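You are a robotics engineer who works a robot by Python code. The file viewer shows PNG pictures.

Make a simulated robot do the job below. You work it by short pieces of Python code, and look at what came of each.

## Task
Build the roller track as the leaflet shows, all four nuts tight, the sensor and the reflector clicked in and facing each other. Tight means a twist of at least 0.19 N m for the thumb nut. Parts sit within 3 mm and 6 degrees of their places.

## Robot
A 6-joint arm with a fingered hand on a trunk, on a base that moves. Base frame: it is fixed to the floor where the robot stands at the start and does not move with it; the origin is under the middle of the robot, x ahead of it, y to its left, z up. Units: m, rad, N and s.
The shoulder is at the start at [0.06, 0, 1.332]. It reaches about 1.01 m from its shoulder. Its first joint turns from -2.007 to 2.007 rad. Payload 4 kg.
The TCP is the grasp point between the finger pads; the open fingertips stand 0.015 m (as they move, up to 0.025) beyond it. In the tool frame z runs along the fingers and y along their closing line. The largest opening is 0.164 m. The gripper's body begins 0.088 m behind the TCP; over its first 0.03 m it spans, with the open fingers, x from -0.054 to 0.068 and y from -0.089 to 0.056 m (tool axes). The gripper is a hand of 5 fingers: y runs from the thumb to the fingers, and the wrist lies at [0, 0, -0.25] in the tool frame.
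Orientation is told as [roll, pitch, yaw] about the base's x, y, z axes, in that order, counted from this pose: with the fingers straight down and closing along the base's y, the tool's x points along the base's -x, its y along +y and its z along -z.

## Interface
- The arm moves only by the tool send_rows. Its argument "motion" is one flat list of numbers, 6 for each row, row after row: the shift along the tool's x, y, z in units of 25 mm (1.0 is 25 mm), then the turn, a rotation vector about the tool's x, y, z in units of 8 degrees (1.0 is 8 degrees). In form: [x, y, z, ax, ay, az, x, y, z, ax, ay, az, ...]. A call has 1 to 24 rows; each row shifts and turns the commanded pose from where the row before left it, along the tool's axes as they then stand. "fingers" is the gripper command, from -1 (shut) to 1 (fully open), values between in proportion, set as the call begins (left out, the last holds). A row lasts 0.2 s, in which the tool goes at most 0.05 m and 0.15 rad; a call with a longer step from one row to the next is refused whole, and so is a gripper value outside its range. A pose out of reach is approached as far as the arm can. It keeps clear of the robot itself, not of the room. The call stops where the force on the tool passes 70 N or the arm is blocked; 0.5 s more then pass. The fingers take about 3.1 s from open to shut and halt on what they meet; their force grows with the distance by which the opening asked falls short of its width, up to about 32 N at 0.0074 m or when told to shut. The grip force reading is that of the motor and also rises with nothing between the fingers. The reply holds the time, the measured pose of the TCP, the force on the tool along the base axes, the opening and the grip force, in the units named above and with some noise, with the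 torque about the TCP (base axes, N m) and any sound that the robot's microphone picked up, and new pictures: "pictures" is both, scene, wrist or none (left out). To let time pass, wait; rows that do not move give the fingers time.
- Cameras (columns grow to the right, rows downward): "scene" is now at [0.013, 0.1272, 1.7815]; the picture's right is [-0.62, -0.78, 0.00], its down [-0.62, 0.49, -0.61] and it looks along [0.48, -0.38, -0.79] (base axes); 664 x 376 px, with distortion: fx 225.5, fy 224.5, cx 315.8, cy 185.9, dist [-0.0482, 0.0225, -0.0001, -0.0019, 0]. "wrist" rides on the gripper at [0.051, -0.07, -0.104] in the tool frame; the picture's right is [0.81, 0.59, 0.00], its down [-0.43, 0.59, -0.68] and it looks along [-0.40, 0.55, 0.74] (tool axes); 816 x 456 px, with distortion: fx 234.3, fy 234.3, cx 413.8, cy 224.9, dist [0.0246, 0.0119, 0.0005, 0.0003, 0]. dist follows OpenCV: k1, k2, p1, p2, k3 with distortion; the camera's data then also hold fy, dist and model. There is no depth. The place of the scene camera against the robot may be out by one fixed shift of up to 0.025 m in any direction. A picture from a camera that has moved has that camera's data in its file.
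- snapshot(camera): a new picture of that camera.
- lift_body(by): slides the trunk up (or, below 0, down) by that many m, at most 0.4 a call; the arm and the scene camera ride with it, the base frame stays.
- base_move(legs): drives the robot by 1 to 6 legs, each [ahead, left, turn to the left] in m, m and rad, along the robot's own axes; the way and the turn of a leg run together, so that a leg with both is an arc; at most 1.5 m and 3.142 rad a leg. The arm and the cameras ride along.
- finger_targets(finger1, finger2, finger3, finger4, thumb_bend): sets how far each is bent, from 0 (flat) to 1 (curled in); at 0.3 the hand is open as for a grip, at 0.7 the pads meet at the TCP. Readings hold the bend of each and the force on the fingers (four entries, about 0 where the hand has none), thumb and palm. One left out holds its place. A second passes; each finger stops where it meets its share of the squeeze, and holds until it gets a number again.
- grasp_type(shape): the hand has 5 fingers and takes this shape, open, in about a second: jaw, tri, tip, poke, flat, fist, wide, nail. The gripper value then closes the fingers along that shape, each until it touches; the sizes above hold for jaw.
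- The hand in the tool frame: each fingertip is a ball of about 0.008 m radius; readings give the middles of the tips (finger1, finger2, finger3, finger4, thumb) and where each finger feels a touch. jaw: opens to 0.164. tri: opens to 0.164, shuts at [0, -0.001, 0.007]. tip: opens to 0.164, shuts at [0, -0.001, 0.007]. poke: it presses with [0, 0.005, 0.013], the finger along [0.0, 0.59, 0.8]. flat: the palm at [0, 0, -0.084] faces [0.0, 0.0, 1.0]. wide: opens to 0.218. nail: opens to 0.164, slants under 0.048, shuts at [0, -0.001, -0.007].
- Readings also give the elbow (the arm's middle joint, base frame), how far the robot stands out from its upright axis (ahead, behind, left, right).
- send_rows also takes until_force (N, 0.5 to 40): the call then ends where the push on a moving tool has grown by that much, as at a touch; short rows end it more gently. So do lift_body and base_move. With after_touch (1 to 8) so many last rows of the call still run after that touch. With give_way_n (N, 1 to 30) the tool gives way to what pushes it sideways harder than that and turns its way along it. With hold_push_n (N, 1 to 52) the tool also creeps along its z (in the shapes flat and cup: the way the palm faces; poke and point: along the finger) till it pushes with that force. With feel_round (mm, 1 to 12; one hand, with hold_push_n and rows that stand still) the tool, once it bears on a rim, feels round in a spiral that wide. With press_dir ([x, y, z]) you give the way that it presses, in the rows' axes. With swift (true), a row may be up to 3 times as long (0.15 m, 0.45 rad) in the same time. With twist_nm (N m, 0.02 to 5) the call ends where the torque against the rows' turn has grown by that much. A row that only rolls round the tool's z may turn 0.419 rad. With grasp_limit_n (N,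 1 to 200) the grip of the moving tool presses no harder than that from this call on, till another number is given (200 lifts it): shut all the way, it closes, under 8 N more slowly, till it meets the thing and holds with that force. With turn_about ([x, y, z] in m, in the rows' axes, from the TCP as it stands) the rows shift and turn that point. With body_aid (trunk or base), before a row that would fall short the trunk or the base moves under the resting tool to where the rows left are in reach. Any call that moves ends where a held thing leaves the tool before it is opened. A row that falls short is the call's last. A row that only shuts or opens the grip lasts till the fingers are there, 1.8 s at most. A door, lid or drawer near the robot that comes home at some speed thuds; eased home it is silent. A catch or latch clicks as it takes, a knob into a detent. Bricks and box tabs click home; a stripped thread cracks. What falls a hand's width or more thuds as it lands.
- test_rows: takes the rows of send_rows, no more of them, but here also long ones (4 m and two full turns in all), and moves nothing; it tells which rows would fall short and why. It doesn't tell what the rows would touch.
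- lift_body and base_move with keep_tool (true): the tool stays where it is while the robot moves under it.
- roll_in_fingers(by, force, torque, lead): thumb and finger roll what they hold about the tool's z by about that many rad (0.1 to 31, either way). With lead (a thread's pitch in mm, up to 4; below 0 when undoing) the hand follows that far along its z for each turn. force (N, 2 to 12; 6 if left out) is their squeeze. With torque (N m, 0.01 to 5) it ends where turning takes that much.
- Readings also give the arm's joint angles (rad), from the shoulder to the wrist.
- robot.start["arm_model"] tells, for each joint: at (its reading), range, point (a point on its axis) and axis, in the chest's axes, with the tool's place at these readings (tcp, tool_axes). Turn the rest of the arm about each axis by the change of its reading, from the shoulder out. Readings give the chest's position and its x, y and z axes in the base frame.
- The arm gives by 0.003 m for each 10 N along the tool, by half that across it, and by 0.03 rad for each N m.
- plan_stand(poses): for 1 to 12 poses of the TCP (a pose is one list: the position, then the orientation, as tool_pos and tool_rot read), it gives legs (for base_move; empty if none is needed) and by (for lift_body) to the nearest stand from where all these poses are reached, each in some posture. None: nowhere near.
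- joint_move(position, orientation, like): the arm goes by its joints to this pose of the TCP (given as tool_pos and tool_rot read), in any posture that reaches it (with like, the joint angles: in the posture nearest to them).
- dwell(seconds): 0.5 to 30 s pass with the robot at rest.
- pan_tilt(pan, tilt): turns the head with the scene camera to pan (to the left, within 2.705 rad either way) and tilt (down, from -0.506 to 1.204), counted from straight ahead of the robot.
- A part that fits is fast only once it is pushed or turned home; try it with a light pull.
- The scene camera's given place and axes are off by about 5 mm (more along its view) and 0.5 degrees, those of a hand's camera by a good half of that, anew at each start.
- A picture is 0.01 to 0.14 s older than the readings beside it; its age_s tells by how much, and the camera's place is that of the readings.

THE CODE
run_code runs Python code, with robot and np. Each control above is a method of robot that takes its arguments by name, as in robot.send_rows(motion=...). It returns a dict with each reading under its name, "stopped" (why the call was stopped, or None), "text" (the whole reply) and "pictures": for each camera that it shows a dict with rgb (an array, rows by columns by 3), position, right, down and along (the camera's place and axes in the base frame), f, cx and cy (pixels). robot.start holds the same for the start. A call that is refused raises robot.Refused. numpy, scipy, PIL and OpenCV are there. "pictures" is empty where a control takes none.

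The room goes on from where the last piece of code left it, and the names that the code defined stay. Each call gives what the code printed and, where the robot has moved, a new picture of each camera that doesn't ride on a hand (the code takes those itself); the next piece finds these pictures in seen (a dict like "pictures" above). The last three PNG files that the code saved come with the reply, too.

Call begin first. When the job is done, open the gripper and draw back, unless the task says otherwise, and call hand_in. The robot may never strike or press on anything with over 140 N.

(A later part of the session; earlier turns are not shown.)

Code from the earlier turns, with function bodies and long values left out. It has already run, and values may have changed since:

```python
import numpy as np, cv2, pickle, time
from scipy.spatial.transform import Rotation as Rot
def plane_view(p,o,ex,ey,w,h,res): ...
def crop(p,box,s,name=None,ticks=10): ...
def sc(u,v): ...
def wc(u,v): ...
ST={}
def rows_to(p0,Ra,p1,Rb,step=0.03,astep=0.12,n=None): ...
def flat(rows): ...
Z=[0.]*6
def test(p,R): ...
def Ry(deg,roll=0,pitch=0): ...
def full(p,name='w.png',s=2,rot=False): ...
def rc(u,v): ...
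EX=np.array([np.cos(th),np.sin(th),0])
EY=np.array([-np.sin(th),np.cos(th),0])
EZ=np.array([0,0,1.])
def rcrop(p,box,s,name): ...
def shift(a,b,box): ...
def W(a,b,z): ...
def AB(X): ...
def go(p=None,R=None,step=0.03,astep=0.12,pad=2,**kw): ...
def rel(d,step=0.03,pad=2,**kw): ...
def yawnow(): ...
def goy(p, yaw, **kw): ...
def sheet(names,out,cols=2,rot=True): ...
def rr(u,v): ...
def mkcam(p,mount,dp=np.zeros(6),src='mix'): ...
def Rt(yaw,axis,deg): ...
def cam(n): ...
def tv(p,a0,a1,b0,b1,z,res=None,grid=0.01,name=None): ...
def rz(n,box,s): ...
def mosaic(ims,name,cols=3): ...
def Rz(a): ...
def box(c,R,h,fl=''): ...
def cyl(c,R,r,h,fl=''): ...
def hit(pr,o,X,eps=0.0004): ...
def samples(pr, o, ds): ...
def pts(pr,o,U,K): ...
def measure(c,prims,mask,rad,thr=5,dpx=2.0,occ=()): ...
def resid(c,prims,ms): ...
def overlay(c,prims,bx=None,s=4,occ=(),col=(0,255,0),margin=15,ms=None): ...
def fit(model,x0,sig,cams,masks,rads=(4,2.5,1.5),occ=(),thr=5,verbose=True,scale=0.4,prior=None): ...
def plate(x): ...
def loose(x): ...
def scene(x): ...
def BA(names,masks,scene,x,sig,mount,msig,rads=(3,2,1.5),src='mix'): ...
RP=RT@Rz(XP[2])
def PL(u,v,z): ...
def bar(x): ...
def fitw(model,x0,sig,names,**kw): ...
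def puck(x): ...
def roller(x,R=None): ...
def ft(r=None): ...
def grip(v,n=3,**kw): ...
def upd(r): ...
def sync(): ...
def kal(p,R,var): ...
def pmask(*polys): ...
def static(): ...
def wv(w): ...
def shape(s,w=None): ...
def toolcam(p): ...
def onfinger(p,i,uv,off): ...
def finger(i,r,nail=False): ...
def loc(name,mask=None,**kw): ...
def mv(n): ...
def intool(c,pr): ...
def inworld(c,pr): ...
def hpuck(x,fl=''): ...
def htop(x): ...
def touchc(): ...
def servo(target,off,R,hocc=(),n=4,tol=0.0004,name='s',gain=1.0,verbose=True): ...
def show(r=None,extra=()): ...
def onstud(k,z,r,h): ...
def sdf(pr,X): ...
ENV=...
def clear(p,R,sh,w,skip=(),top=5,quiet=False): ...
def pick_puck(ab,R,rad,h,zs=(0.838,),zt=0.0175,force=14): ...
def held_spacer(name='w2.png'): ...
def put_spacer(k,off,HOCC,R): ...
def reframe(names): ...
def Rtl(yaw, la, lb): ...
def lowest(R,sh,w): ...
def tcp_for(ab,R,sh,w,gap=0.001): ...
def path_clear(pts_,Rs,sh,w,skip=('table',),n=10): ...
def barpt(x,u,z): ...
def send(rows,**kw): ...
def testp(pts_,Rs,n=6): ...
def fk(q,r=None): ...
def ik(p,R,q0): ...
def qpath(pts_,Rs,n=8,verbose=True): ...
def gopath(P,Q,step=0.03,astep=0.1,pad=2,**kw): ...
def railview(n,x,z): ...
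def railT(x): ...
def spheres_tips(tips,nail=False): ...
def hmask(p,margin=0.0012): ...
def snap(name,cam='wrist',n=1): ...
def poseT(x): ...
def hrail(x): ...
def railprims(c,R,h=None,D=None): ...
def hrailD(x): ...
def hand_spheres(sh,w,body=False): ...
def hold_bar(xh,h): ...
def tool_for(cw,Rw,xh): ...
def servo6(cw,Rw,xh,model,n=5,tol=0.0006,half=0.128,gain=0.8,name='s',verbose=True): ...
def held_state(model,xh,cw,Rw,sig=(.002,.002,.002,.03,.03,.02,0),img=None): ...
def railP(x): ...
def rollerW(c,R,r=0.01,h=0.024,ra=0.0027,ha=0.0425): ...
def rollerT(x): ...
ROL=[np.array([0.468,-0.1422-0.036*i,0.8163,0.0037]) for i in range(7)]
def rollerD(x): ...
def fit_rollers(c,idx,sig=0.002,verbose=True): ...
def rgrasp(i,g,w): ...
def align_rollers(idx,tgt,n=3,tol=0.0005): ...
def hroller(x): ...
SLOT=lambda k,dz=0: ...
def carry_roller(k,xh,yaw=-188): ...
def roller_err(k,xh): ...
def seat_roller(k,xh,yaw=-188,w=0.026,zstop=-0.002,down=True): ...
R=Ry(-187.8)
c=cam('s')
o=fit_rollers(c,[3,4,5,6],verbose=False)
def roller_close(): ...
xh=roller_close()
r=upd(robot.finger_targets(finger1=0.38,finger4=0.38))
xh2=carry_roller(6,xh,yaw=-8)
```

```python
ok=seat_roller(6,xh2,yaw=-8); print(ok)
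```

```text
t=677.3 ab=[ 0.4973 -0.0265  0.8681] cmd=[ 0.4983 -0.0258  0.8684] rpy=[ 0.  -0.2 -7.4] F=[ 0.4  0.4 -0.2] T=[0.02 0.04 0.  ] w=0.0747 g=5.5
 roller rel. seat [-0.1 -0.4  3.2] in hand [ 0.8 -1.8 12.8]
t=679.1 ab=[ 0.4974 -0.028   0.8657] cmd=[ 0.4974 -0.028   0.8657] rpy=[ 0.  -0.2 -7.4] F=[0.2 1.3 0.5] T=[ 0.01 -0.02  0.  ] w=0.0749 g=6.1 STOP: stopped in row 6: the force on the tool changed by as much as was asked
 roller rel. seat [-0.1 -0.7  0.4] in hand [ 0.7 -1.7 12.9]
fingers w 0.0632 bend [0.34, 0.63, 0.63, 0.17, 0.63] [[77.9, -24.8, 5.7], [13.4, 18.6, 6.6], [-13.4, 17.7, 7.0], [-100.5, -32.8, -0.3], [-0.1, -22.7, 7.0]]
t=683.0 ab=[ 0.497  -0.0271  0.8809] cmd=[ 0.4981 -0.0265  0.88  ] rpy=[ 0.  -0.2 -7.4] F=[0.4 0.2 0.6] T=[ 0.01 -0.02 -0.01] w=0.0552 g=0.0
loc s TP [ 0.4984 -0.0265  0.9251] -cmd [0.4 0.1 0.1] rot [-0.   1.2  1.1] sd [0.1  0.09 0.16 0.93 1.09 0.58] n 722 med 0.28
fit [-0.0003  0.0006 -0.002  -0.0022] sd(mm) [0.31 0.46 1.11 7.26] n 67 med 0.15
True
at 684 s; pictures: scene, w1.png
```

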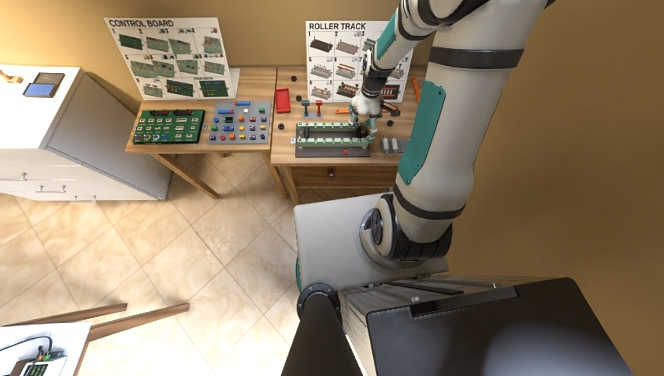

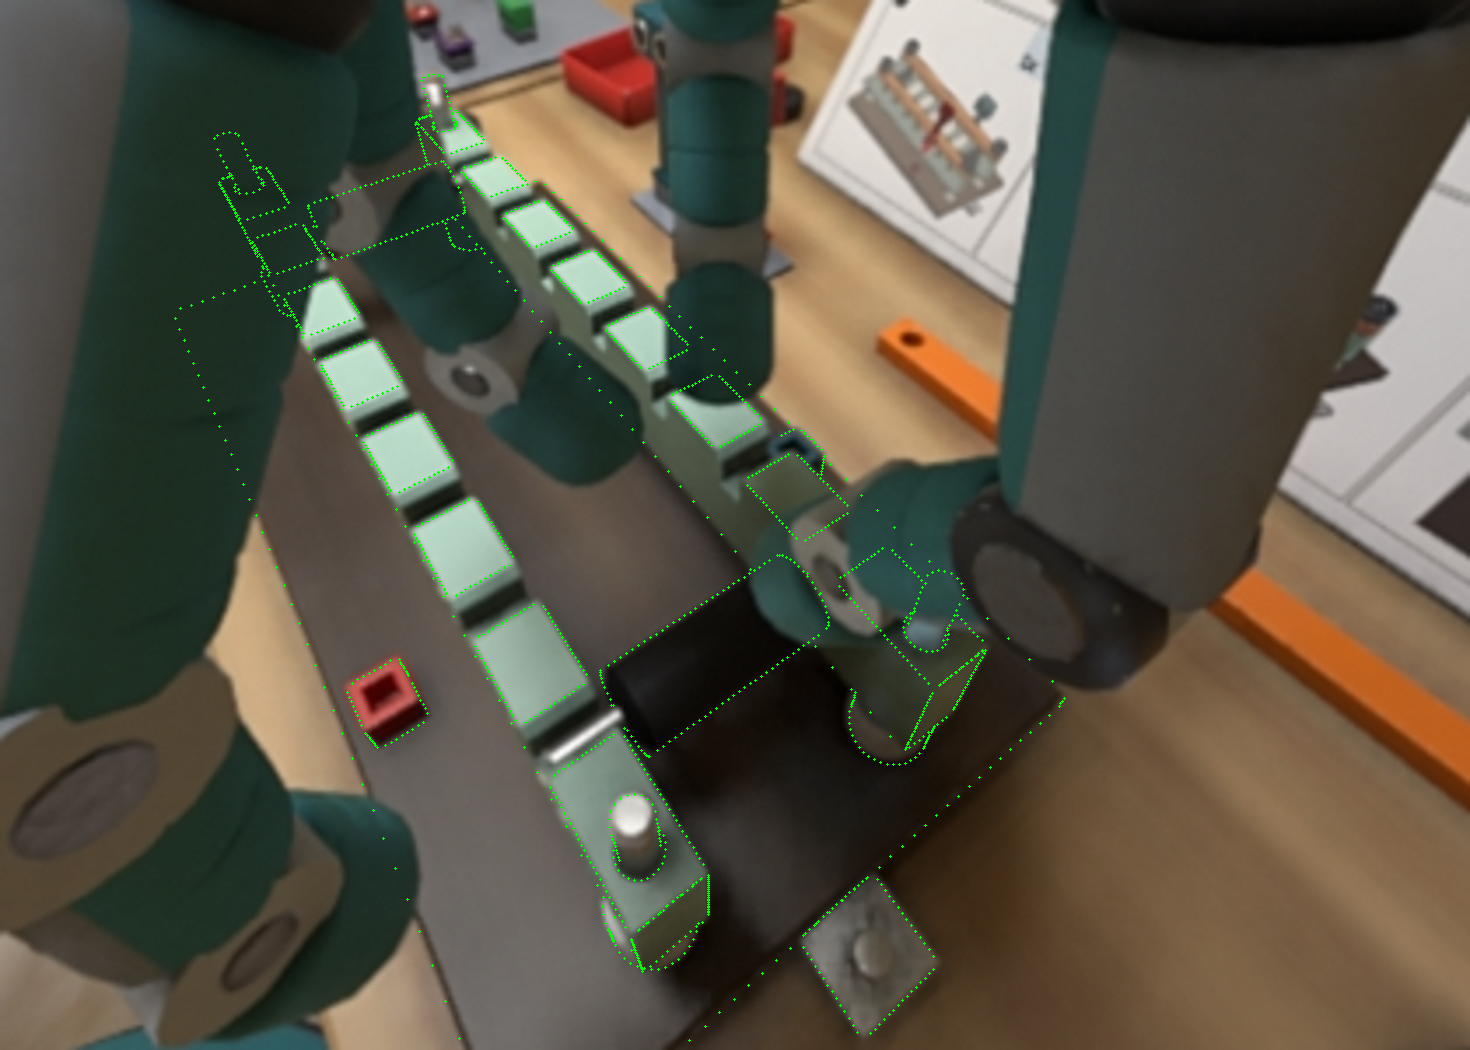

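```python
R=Ry(-187.8)
print(SLOT(3))
for k in range(1,6):
    pt,Rt_=tool_for(SLOT(k,0.004),RP@Rz(np.radians(-180)),xh2); clear(pt,Rt_,'tip',0.023)
for i in [0,1,3,4,6]: clear(rgrasp(i,0.003,0.024),R,'tip',0.024)
way=[W(0.49,-0.03,0.935),W(0.49,-0.05,0.935),W(0.49,-0.10,0.935),W(0.48,-0.14,0.935),W(ROL[0][0],ROL[0][1],0.90)]
Rs=[Ry(-8),Ry(-30),Ry(-100),Ry(-188),R]
if qpath(way,Rs) and path_clear(way,Rs,'now',0)>0.01:
    r=gopath(way,Rs,step=0.025,astep=0.12); show(r)
    r=grip(wv(0.024),n=5,grasp_limit_n=7); show(r)
    tgt=rgrasp(0,0.016,0.024)
    r=go(tgt,R,step=0.012); show(r)
    c,o=align_rollers([0,1,3],tgt)
    overlay(c,sum([rollerT(o[i]) for i in o],[])+static(),bx=(200,120,620,420),s=3.5).save('w1.png')
```

```text
[0.5028 0.0046 0.8517]
clear [('sensor', np.float64(-3.2)), ('slot0', np.float64(0.5)), ('railF', np.float64(5.8)), ('railB', np.float64(6.8)), ('plate', np.float64(28.4))]
clear [('refl', np.float64(1.0)), ('railF', np.float64(5.8)), ('railB', np.float64(6.8)), ('sensor', np.float64(13.1)), ('slot0', np.float64(25.1))]
clear [('refl', np.float64(1.3)), ('railF', np.float64(5.8)), ('railB', np.float64(6.8)), ('plate', np.float64(44.0)), ('sensor', np.float64(46.8))]
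clear [('railF', np.float64(5.8)), ('railB', np.float64(6.8)), ('slot6', np.float64(27.6)), ('refl', np.float64(30.5)), ('plate', np.float64(41.8))]
clear [('slot6', np.float64(0.9)), ('railF', np.float64(5.8)), ('railB', np.float64(6.8)), ('plate', np.float64(14.9)), ('spFR', np.float64(45.2))]
clear [('ro1', np.float64(-2.0)), ('ro0', np.float64(0.3)), ('table', np.float64(10.4)), ('railF', np.float64(16.4)), ('plate', np.float64(22.9))]
clear [('ro0', np.float64(-2.9)), ('ro1', np.float64(0.3)), ('table', np.float64(10.4)), ('nut0', np.float64(23.7)), ('ro3', np.float64(27.2))]
clear [('ro4', np.float64(-2.0)), ('ro3', np.float64(0.3)), ('table', np.float64(10.4)), ('ro1', np.float64(24.4)), ('nut0', np.float64(27.0))]
clear [('ro3', np.float64(-2.9)), ('ro4', np.float64(0.3)), ('table', np.float64(10.4)), ('ro6', np.float64(27.2)), ('ro1', np.float64(53.1))]
clear [('ro6', np.float64(0.3)), ('wallR', np.float64(8.9)), ('table', np.float64(10.4)), ('s2', np.float64(19.1)), ('ro4', np.float64(24.4))]
q end [0.41 0.48 2.17 0.   0.49 1.3 ] min|q6| 0.49 max|q5| 0.00 margin 0.39 err 0.0000
path [('plate', 41.8), ('railB', 51.6), ('railF', 51.7), ('slot6', 51.9), ('ro0', 60.8)]
t=691.3 ab=[ 0.4681 -0.1435  0.8981] cmd=[ 0.4675 -0.1433  0.8991] rpy=[ -0.1   0.3 171.9] F=[ 0.4 -0.1 -0.9] T=[-0.01 -0.01  0.03] w=0.0552 g=0.0
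t=692.5 ab=[ 0.4686 -0.1433  0.8981] cmd=[ 0.4675 -0.1433  0.8991] rpy=[ -0.1   0.3 172.1] F=[-0.1 -0.   0.1] T=[0.03 0.02 0.  ] w=0.0258 g=0.0
t=694.0 ab=[ 0.468  -0.1425  0.8388] cmd=[ 0.468  -0.1436  0.8391] rpy=[ -0.1   0.3 172.1] F=[-0.4  0.3 -0.2] T=[-0.03  0.01  0.02] w=0.0256 g=0.0
 err [-0.4 -1.2 -0.5] [array([-0.2,  0. ]), array([0.4, 0. ]), array([ 0. , -1.4])]
 err [-0.3 -0.8 -1.4] [array([0., 0.]), array([0.8, 0.1]), array([-0.1, -1.9])]
 err [0.6 0.7 0.4] [array([-0.2,  0. ]), array([0.2, 0.3]), array([ 0. , -0.8])]
 err [0.6 0.7 0.4] [array([-0.2,  0. ]), array([0.2, 0.3]), array([ 0. , -0.8])]
at 697 s; pictures: scene, w1.png
```

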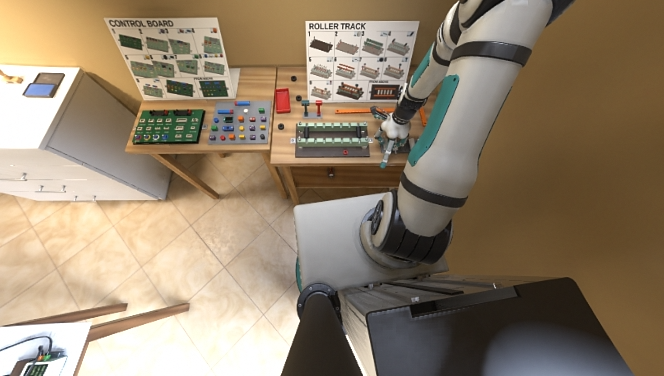

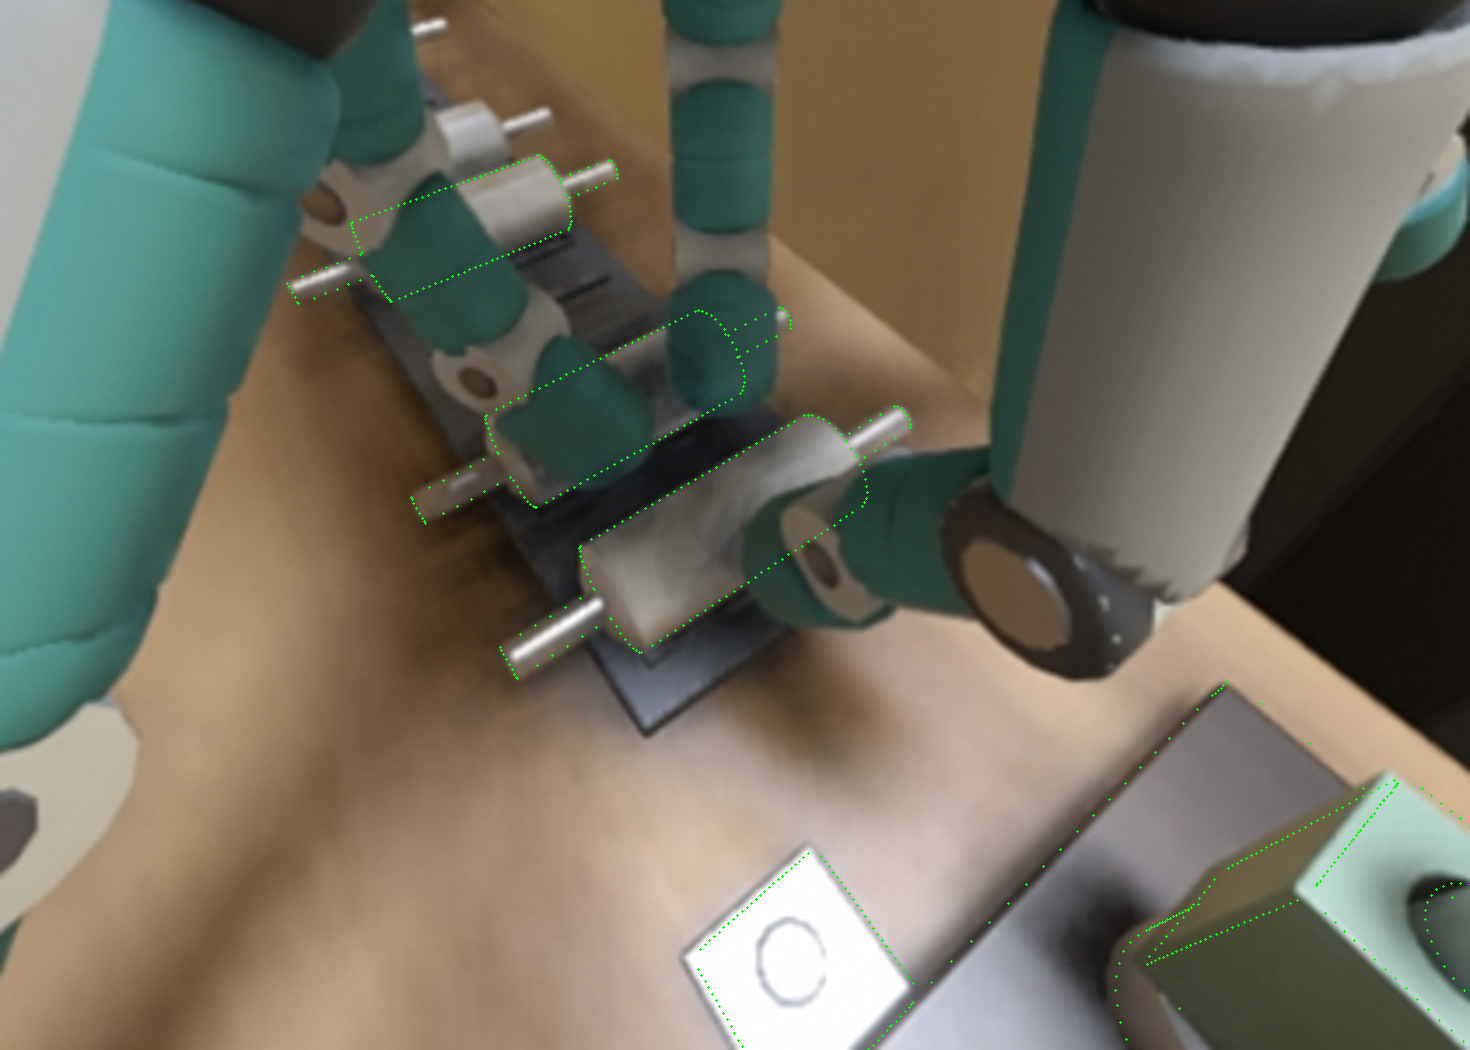

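```python
def roller_pick2(i,g=0.003):
    r=go(rgrasp(i,g,0.024),R,step=0.001,until_force=1.3); show(r)
    xh=roller_close()
    ff=ST['r']['finger forces']
    if not(ff[4]>4 and xh[2]<0.0145 and abs(xh[0])<0.003): print('check grip'); return None
    r=rel(EZ*0.02,step=0.006); show(r,['finger forces'])
    r=upd(robot.finger_targets(finger1=0.42,finger4=0.42)); show(r,['finger forces','fingertips','bend'])
    ENV.pop('ro%d'%i)
    return xh
xh=roller_pick2(0)
if xh is not None:
    xh2=carry_roller(5,xh); print(xh2)
    pt,Rt_=tool_for(SLOT(5,0.004),RP@Rz(np.radians(-180)),xh2); clear(pt,Rt_,'now',0.023)
```

```text
t=699.5 ab=[ 0.4678 -0.1445  0.8285] cmd=[ 0.4678 -0.1445  0.8285] rpy=[ -0.1   0.3 172.1] F=[0.3 0.6 0.6] T=[-0.02  0.01 -0.02] w=0.0245 g=0.0 STOP: stopped in row 11: the force on the tool changed by as much as was asked
t=701.4 ab=[ 0.4687 -0.1458  0.8292] cmd=[ 0.4678 -0.1445  0.8285] rpy=[ -0.1   0.3 172.1] F=[0.  0.1 0.7] T=[ 0.01 -0.03 -0.01] w=0.0169 g=7.7 | finger forces: [0.0, 3.9, 3.3, 0.1, 6.4, 0.1]
t=703.1 ab=[ 0.4678 -0.1441  0.836 ] cmd=[ 0.4678 -0.1443  0.8352] rpy=[ -0.1  -0.1 171.9] F=[-0.1 -1.   0.8] T=[-0.    0.01 -0.01] w=0.0158 g=4.9 | finger forces: [0.1, 1.9, 1.3, 0.1, 0.5, 0.0]
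fit [ 0.0007 -0.0033  0.0094  0.      0.0002 -0.0071] sd(mm) [ 0.2   0.33  0.58  0.   17.04  9.82] n 72 med 0.23
check grip
at 703 s; pictures: scene, w1.png
```

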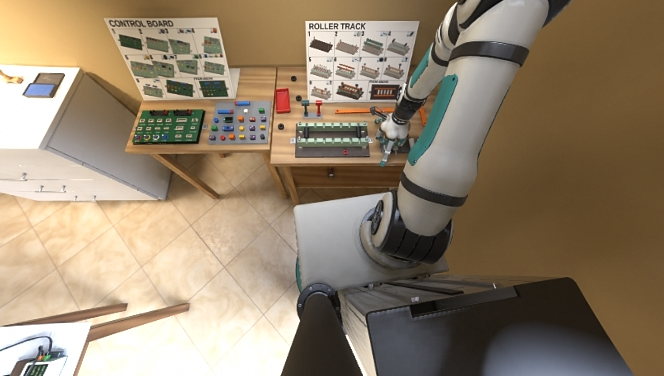

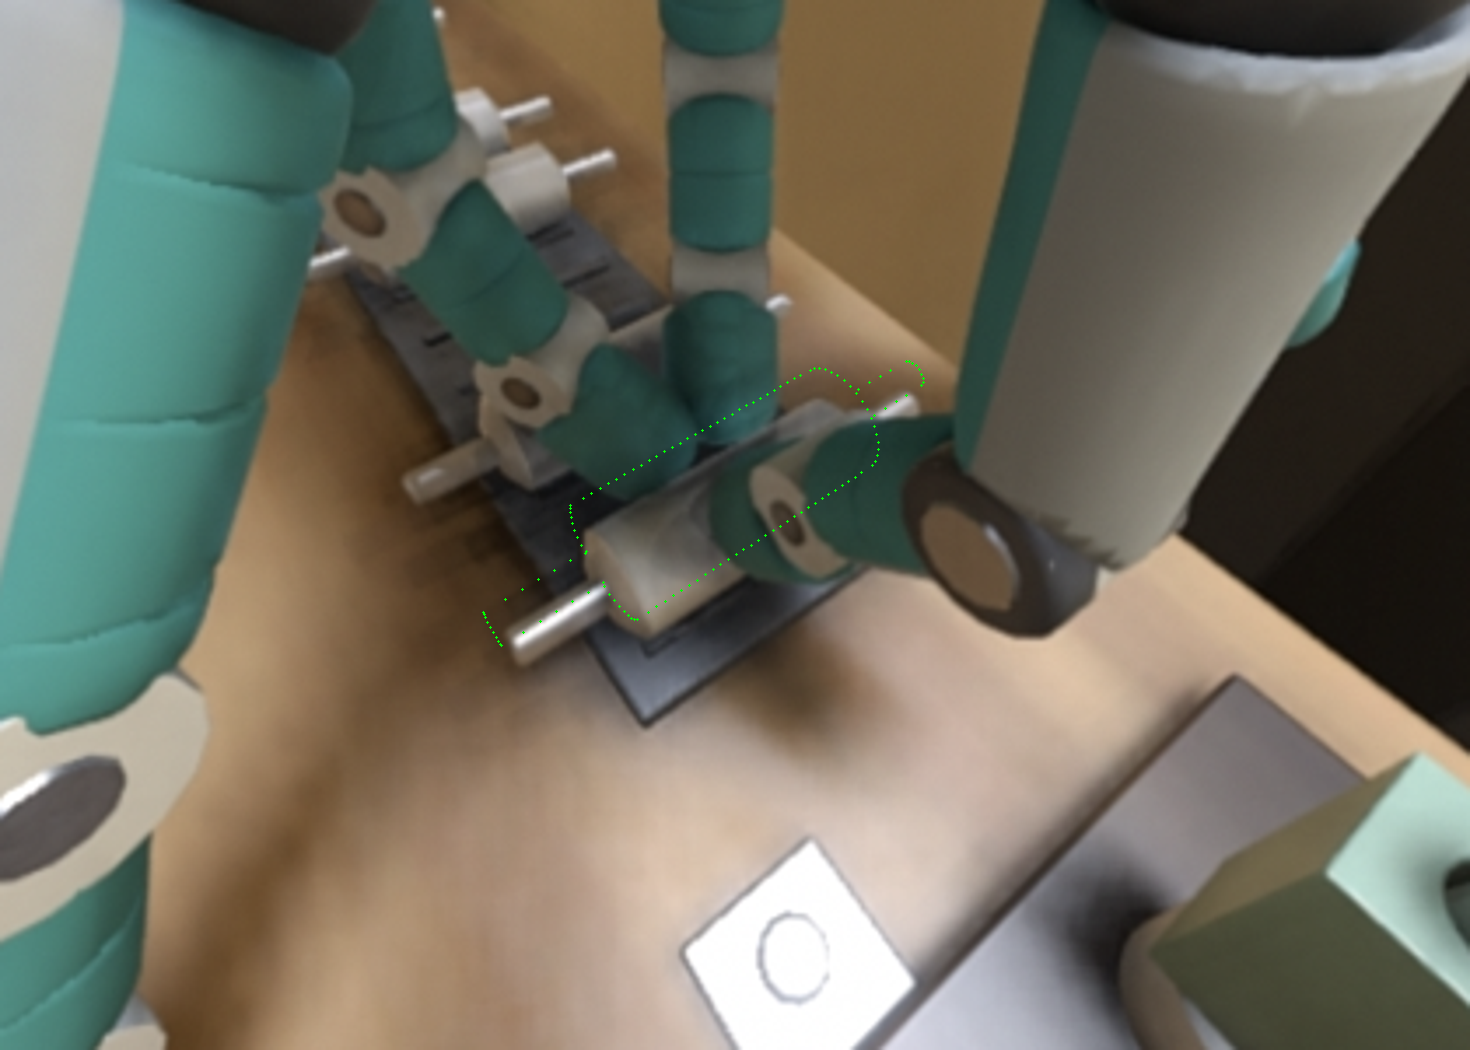

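```python
r=grip(wv(0.024),n=3); show(r)
r=rel(EZ*0.006,step=0.003); show(r)
def rpose(i,lean,g,w=0.024):
    Rt=Rot.from_rotvec(-EX*np.radians(lean)).as_matrix()@R
    return W(*ROL[i][:3])-Rt@np.array([0,-0.096*(0.008+w/2),0.007+g]),Rt
for i,l in [(0,9),(0,11),(1,-9),(4,-9),(3,9)]:
    p_,R_=rpose(i,l,0.0025); print(i,l,AB(p_)); clear(p_,R_,'tip',0.024)
snap('s',n=2); c=cam('s'); o=fit_rollers(c,[0,1,3],verbose=False); print({i:np.round((o[i]-ROL[i])*1000,1) for i in o})
overlay(c,sum([rollerT(o[i]) for i in o],[])+static(),bx=(200,120,620,420),s=3.5).save('w1.png')
```

```text
t=704.3 ab=[ 0.4675 -0.1444  0.8344] cmd=[ 0.4678 -0.1443  0.8352] rpy=[ -0.1  -0.1 171.9] F=[ 0.2 -0.4  0.5] T=[ 0.03  0.   -0.03] w=0.0235 g=0.1
t=705.4 ab=[ 0.4682 -0.1447  0.8405] cmd=[ 0.4679 -0.1444  0.841 ] rpy=[ -0.1  -0.1 171.9] F=[0.1 0.3 0. ] T=[-0.04 -0.02  0.  ] w=0.0235 g=0.0
0 9 [ 0.468  -0.1426  0.826 ]
clear [('ro0', np.float64(0.3)), ('ro1', np.float64(0.8)), ('table', np.float64(7.0)), ('railF', np.float64(9.3)), ('plate', np.float64(15.2))]
0 11 [ 0.468  -0.1423  0.826 ]
clear [('ro0', np.float64(0.3)), ('ro1', np.float64(1.4)), ('table', np.float64(6.4)), ('railF', np.float64(7.6)), ('plate', np.float64(12.9))]
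1 -9 [ 0.468  -0.1816  0.8254]
clear [('ro1', np.float64(0.3)), ('ro0', np.float64(0.3)), ('table', np.float64(7.0)), ('ro3', np.float64(20.6)), ('nut0', np.float64(25.3))]
4 -9 [ 0.468  -0.2896  0.8254]
clear [('ro4', np.float64(0.3)), ('ro3', np.float64(0.3)), ('table', np.float64(7.0)), ('ro6', np.float64(20.6)), ('wallR', np.float64(49.3))]
3 9 [ 0.468  -0.2506  0.826 ]
clear [('ro3', np.float64(0.3)), ('ro4', np.float64(0.8)), ('table', np.float64(7.0)), ('ro1', np.float64(16.9)), ('nut0', np.float64(20.9))]
{0: array([-0.6,  0.2,  0. ,  0.1]), 1: array([ 0.9, -0.6,  0. ,  2.7]), 3: array([ 0.3, -0.8,  0. ,  4.5])}
at 705 s; pictures: scene, w1.png
```

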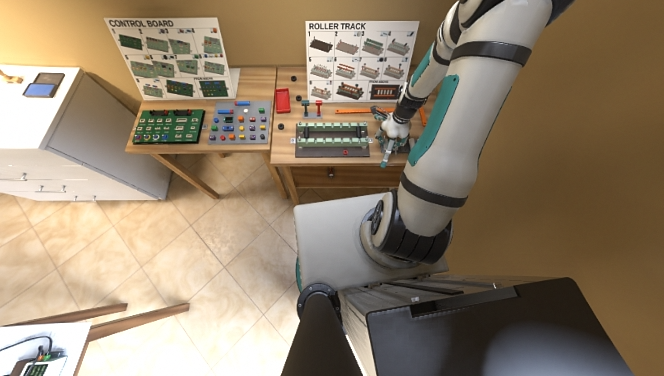

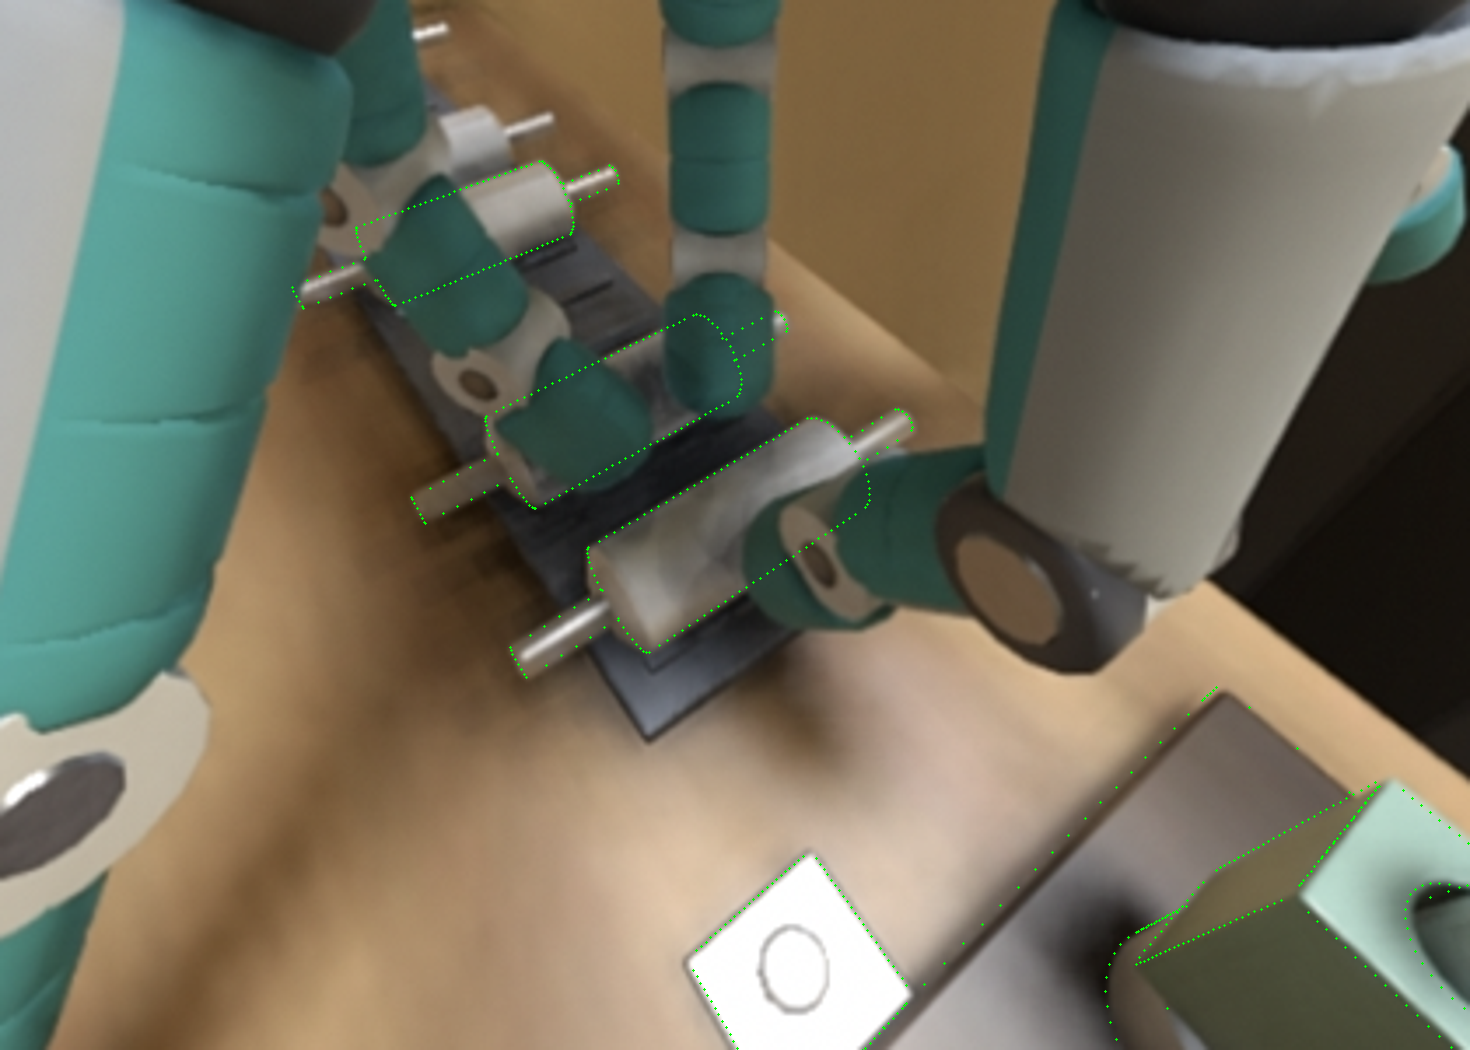

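```python
def roller_pick3(i,idx,lean,g=0.0015):
    tgt,Rt=rpose(i,lean,0.016)
    r=go(tgt,Rt,step=0.012,astep=0.06); show(r)
    c,o=align_rollers(idx,tgt,n=2,tol=0.0007)
    d=o[i]-ROL[i]; dm=np.median([o[j][:2]-ROL[j][:2] for j in idx],0)
    if np.abs(d[:2]-dm).max()>0.002: print('roller off',d); return None
    r=go(rpose(i,lean,g)[0],Rt,step=0.001,until_force=1.8); show(r)
    print('g reached', (Rt.T@(W(*ROL[i][:3])-ST['p']))-[0,0,0.007])
    xh=roller_close()
    ff=ST['r']['finger forces']
    if not(ff[4]>4 and xh[2]<0.0125 and abs(xh[0])<0.003): print('check grip'); return None
    send([Z]*5); show(ST['r'],['finger forces'])
    return xh
xh=roller_pick3(0,[0,1,3],10)
```

```text
t=706.5 ab=[ 0.4684 -0.1415  0.8383] cmd=[ 0.4681 -0.1405  0.839 ] rpy=[ 10.1  -0.1 172.6] F=[-0.2 -0.5 -0.2] T=[-0.    0.02  0.01] w=0.0235 g=0.2
 err [-1.3 -0.1  0.8] [array([-1.1,  0.3]), array([ 0.3, -0.3]), array([0., 0.])]
t=709.9 ab=[ 0.4669 -0.1417  0.8266] cmd=[ 0.4679 -0.1426  0.8251] rpy=[ 10.   -0.1 172.1] F=[-0.5  0.3 -0. ] T=[ 0.03  0.01 -0.02] w=0.0235 g=0.0
g reached [ 0.0011 -0.0012  0.0032]
t=712.0 ab=[ 0.4669 -0.1417  0.8265] cmd=[ 0.4679 -0.1426  0.8251] rpy=[ 10.   -0.1 172.1] F=[-0.   0.1  0.2] T=[ 0.01 -0.03 -0.02] w=0.0177 g=7.0 | finger forces: [0.0, 3.7, 3.7, 0.0, 7.5, 0.0]
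t=713.6 ab=[ 0.4673 -0.1414  0.8312] cmd=[ 0.4679 -0.1425  0.8311] rpy=[  9.9  -0.1 172.1] F=[-0.2 -0.2 -0. ] T=[-0.01  0.04  0.01] w=0.0177 g=6.8 | finger forces: [0.0, 3.6, 3.8, 0.0, 7.6, 0.0]
fit [ 0.0009 -0.0019  0.0097  0.      0.0167  0.0074] sd(mm) [ 0.11  0.2   0.34  0.   11.21  6.81] n 82 med 0.21
t=714.6 ab=[ 0.4673 -0.1415  0.8312] cmd=[ 0.4679 -0.1425  0.8311] rpy=[  9.9  -0.1 172.1] F=[-0.1 -0.4 -0.4] T=[0.   0.   0.02] w=0.0178 g=6.9 | finger forces: [0.1, 3.8, 4.0, 0.0, 7.9, 0.0]
at 715 s; pictures: scene, w1.png
```

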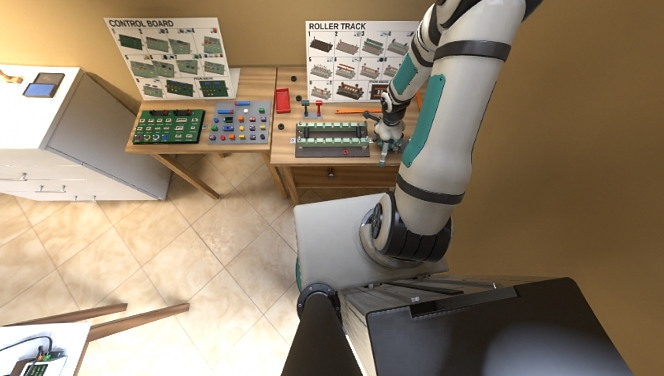

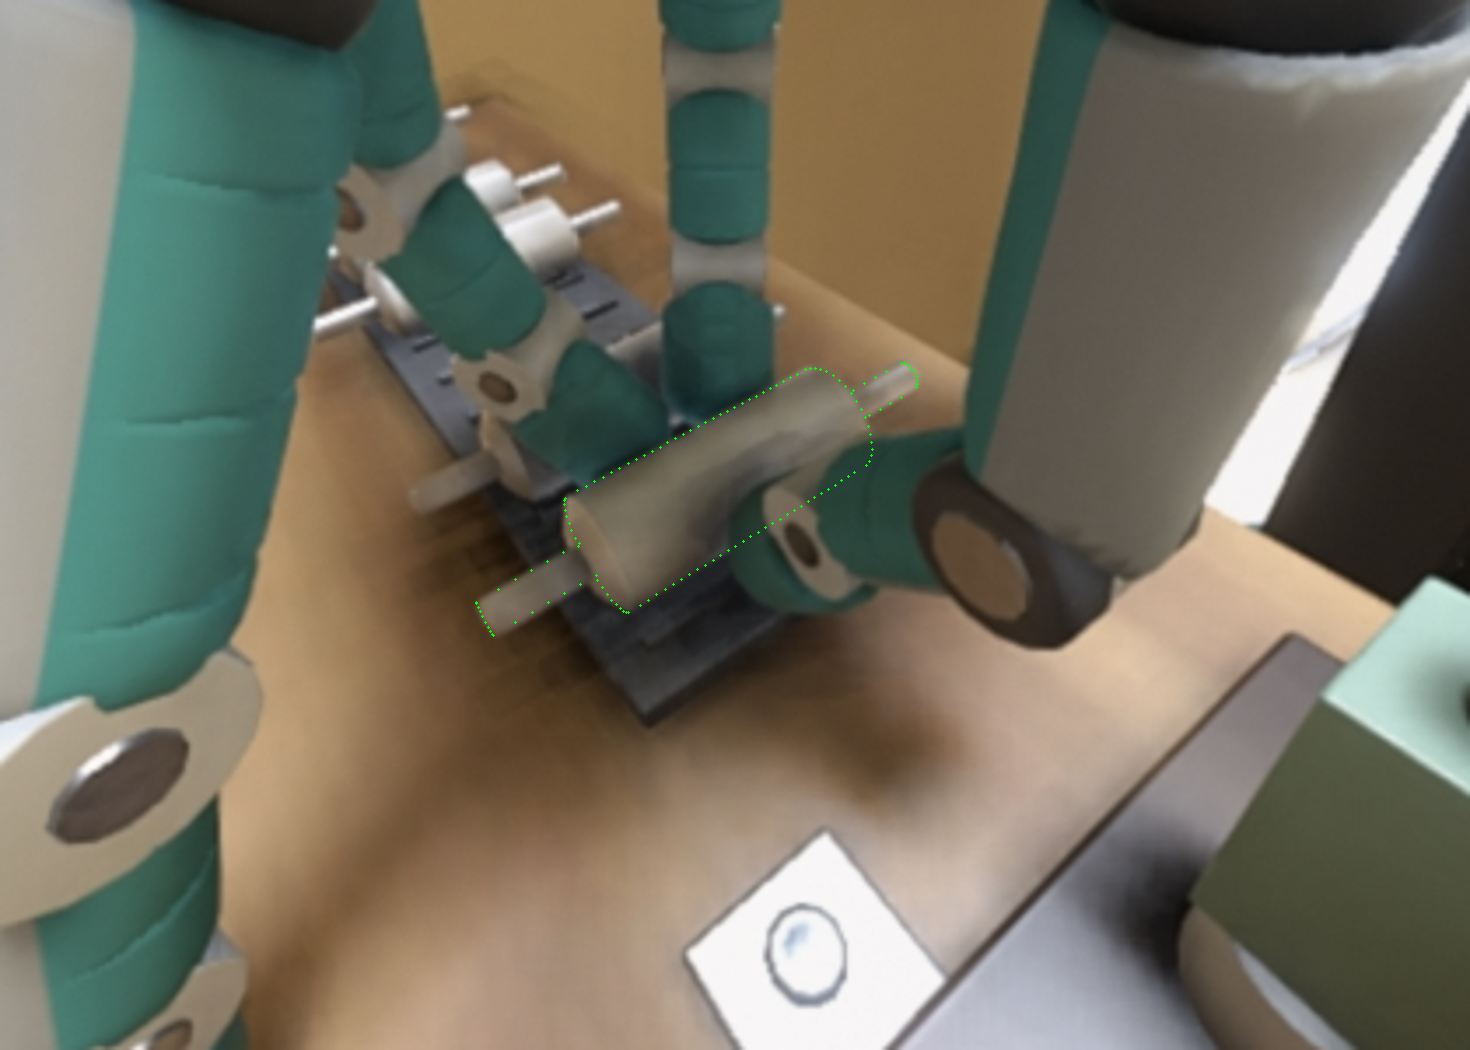

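```python
def carry_roller2(k,xh,lean,i):
    r=rel(EZ*0.022,step=0.006); show(r,['finger forces'])
    r=upd(robot.finger_targets(finger1=0.42,finger4=0.42)); show(r,['finger forces','fingertips','bend'])
    ENV.pop('ro%d'%i,None)
    Rw=Rot.from_rotvec(-EX*np.radians(lean)).as_matrix()@RP@Rz(-np.pi); pt,Rt_=tool_for(SLOT(k,0.022),Rw,xh)
    p0=ST['cp'].copy(); up=p0.copy(); up[2]=0.875; hi=p0.copy(); hi[2]=0.93; hi+=EY*0.02; ov=pt.copy(); ov[2]=0.93
    way=[up,hi,ov,pt]; Rs=[ST['cR'],Ry(-188),Rt_,Rt_]
    if not(qpath(way,Rs) and path_clear(way,Rs,'now',0,skip=['table']+['ro%d'%i for i in range(7)])>0.004): return None
    r=gopath(way,Rs,step=0.015,astep=0.08); show(r,['finger forces'])
    if r['stopped']: return None
    p=snap('g',n=2); t=toolcam(p)
    x=fit(hroller,xh,[.002,.002,.001,0,.015,.015],[t],[hmask(p)],thr=4,rads=(3,1.5),occ=intool(cam('g'),static()))
    c=servo6(SLOT(k,0.016),Rw,x,hroller,n=4,tol=0.0008,half=0.036)
    overlay(c,static()+inworld(c,hroller(x)),bx=(200,120,620,420),s=3.5).save('w1.png')
    for dz in (0.006,0.003,0.0):
        pt,Rt_=tool_for(SLOT(k,dz),Rw,x); clear(pt,Rt_,'now',0.023,top=4)
    return x
xh2=carry_roller2(5,xh,14,0)
```

```text
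t=715.9 ab=[ 0.4666 -0.1416  0.8534] cmd=[ 0.4678 -0.1424  0.8531] rpy=[  9.9  -0.1 172.1] F=[-0.2 -0.1 -0.4] T=[-0.    0.01  0.03] w=0.0177 g=6.6 | finger forces: [0.0, 3.8, 4.1, 0.0, 7.9, 0.0]
t=716.8 ab=[ 0.4665 -0.1416  0.8533] cmd=[ 0.4678 -0.1424  0.8531] rpy=[ 10.   -0.1 172.1] F=[-0.2  0.3 -0.2] T=[-0.01 -0.01 -0.02] w=0.0683 g=7.8 | bend: [0.31, 0.66, 0.66, 0.3, 0.66] | finger forces: [0.0, 3.8, 3.9, 0.0, 7.8, 0.0] | fingertips: [[0.0829, -0.0266, 0.0071], [0.01, 0.0146, 0.0065], [-0.0094, 0.0134, 0.0067], [-0.0848, -0.0284, 0.0068], [0.0003, -0.0164, 0.0071]]
q end [-0.08  0.58  2.08 -0.43  0.59  2.15] min|q6| 0.38 max|q5| 0.48 margin 0.36 err 0.0000
path [('slot6', 16.6), ('plate', 17.5), ('railF', 17.9), ('railB', 18.5), ('spFR', 47.6)]
t=721.1 ab=[0.4939 0.0071 0.8851] cmd=[0.4955 0.0071 0.8842] rpy=[ 14.   -0.9 172.3] F=[-0.2  0.2 -0.2] T=[-0.01 -0.03  0.02] w=0.0675 g=7.8 | finger forces: [0.0, 3.6, 3.8, 0.1, 7.6, 0.1]
fit [ 0.001  -0.0023  0.0099  0.      0.0174  0.0086] sd(mm) [0.11 0.19 0.33 0.   8.93 5.54] n 86 med 0.21
 ends err mm [ 1.4 -1.9 -6.7] [ 1.4 -2.  -6.3] rot mrad [1.8 5.3 0.9]
 ends err mm [ 0.7 -0.8 -0.7] [ 0.7 -0.9 -1. ] rot mrad [ 1.9 -3.9  1.2]
 ends err mm [-0.2 -0.1  0.2] [-0.2 -0.1  0.5] rot mrad [2.8 4.2 0.5]
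clear [('slot6', np.float64(4.9)), ('railF', np.float64(9.2)), ('railB', np.float64(9.7)), ('plate', np.float64(23.6))]
clear [('slot6', np.float64(3.3)), ('railF', np.float64(7.9)), ('railB', np.float64(8.3)), ('plate', np.float64(20.7))]
clear [('slot6', np.float64(2.0)), ('railF', np.float64(6.5)), ('railB', np.float64(6.9)), ('plate', np.float64(17.8))]
at 723 s; pictures: scene, w1.png
```

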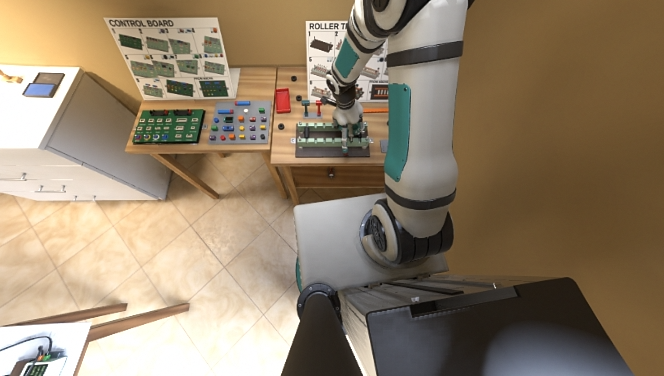

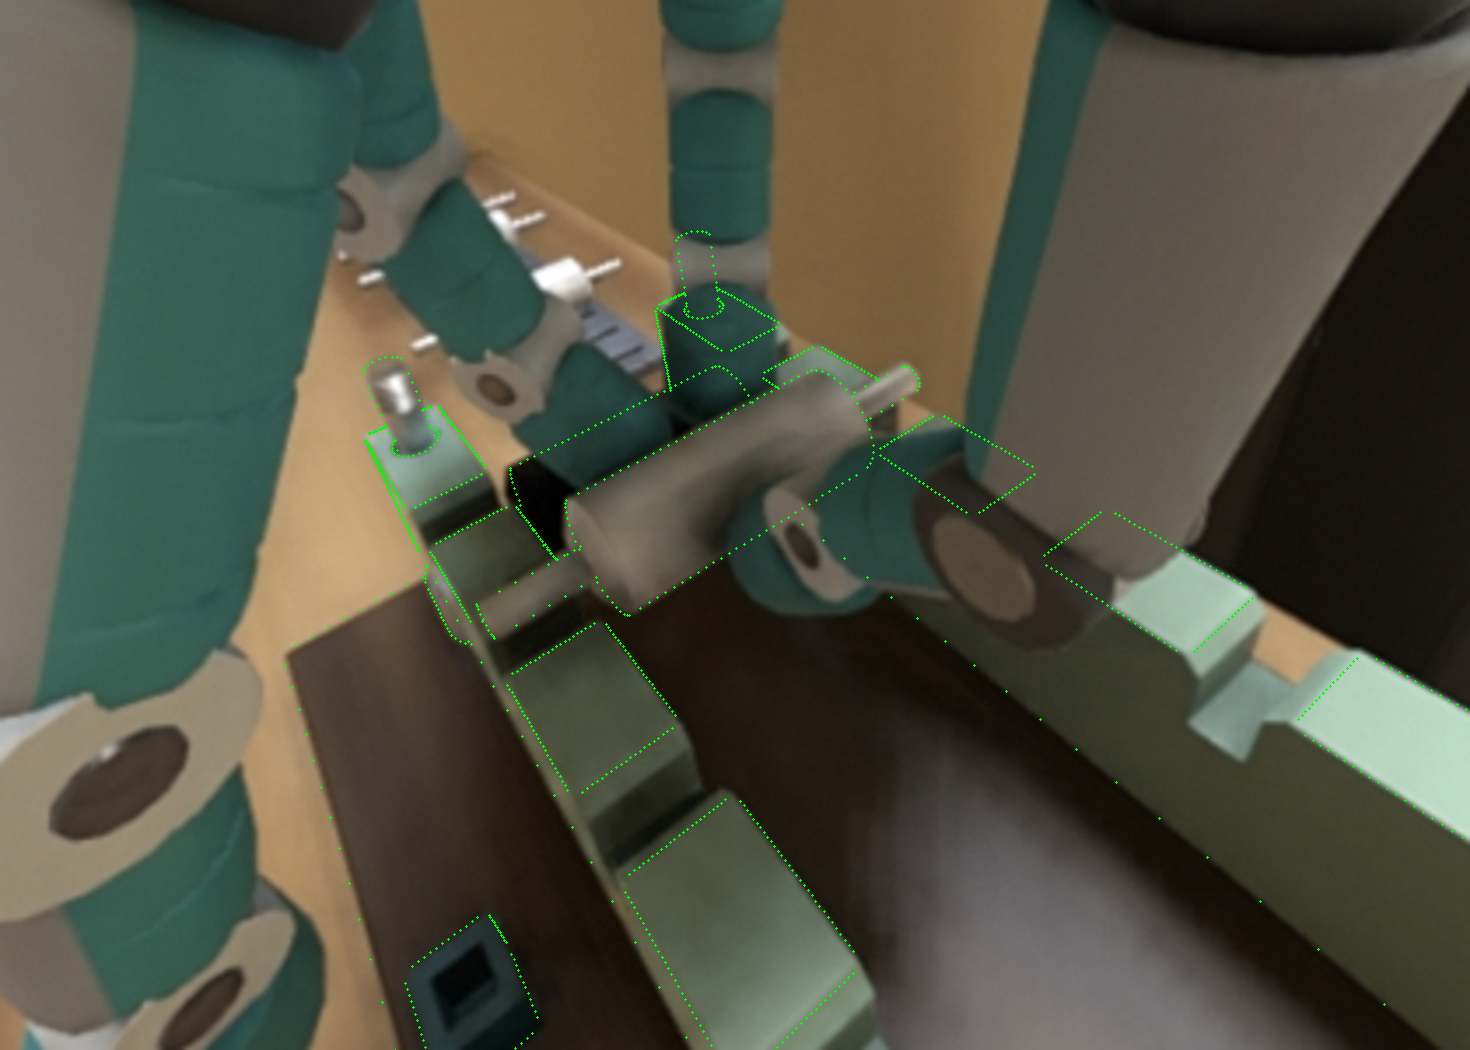

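```python
ok=seat_roller(5,xh2,w=0.023,zstop=0.0005); print(ok)
```

```text
t=725.1 ab=[0.4962 0.0053 0.8699] cmd=[0.4962 0.0053 0.8699] rpy=[ 14.   -1.  172.4] F=[ 0.1  0.6 -0.3] T=[0.01 0.01 0.  ] w=0.0675 g=7.7 STOP: stopped in row 8: the force on the tool changed by as much as was asked
 roller rel. seat [-0.  -0.3  6.6] in hand [ 1.  -2.6  9.8]
t=726.0 ab=[0.4959 0.0053 0.8696] cmd=[0.4959 0.0053 0.8696] rpy=[ 14.   -1.  172.4] F=[-0.8  0.6  0.6] T=[-0.01  0.02 -0.01] w=0.0675 g=7.7 STOP: stopped in row 2: the force on the tool changed by as much as was asked
 roller rel. seat [-0.2 -0.2  6.3] in hand [ 1.1 -2.7  9.7]
fingers w 0.0595 bend [0.36, 0.64, 0.64, 0.3, 0.64] [[74.5, -23.8, 8.1], [12.3, 15.9, 6.2], [-12.1, 15.5, 6.5], [-84.8, -28.4, 6.8], [-0.1, -19.6, 6.5]]
t=730.1 ab=[0.497  0.0045 0.8837] cmd=[0.4964 0.006  0.8832] rpy=[ 14.2  -1.  172.4] F=[-0.2 -0.1  0.1] T=[-0.02  0.04  0.  ] w=0.0552 g=0.1
loc s TP [0.4969 0.0061 0.9274] -cmd [ 0.5  0.2 -0.8] rot [-1.5 -0.  -0.3] sd [0.1  0.09 0.11 1.04 1.14 0.68] n 643 med 0.3
fit [-0.0003  0.0003  0.0023 -0.0017] sd(mm) [0.23 0.3  0.54 4.42] n 83 med 0.09
True
at 732 s; pictures: scene, w1.png
```

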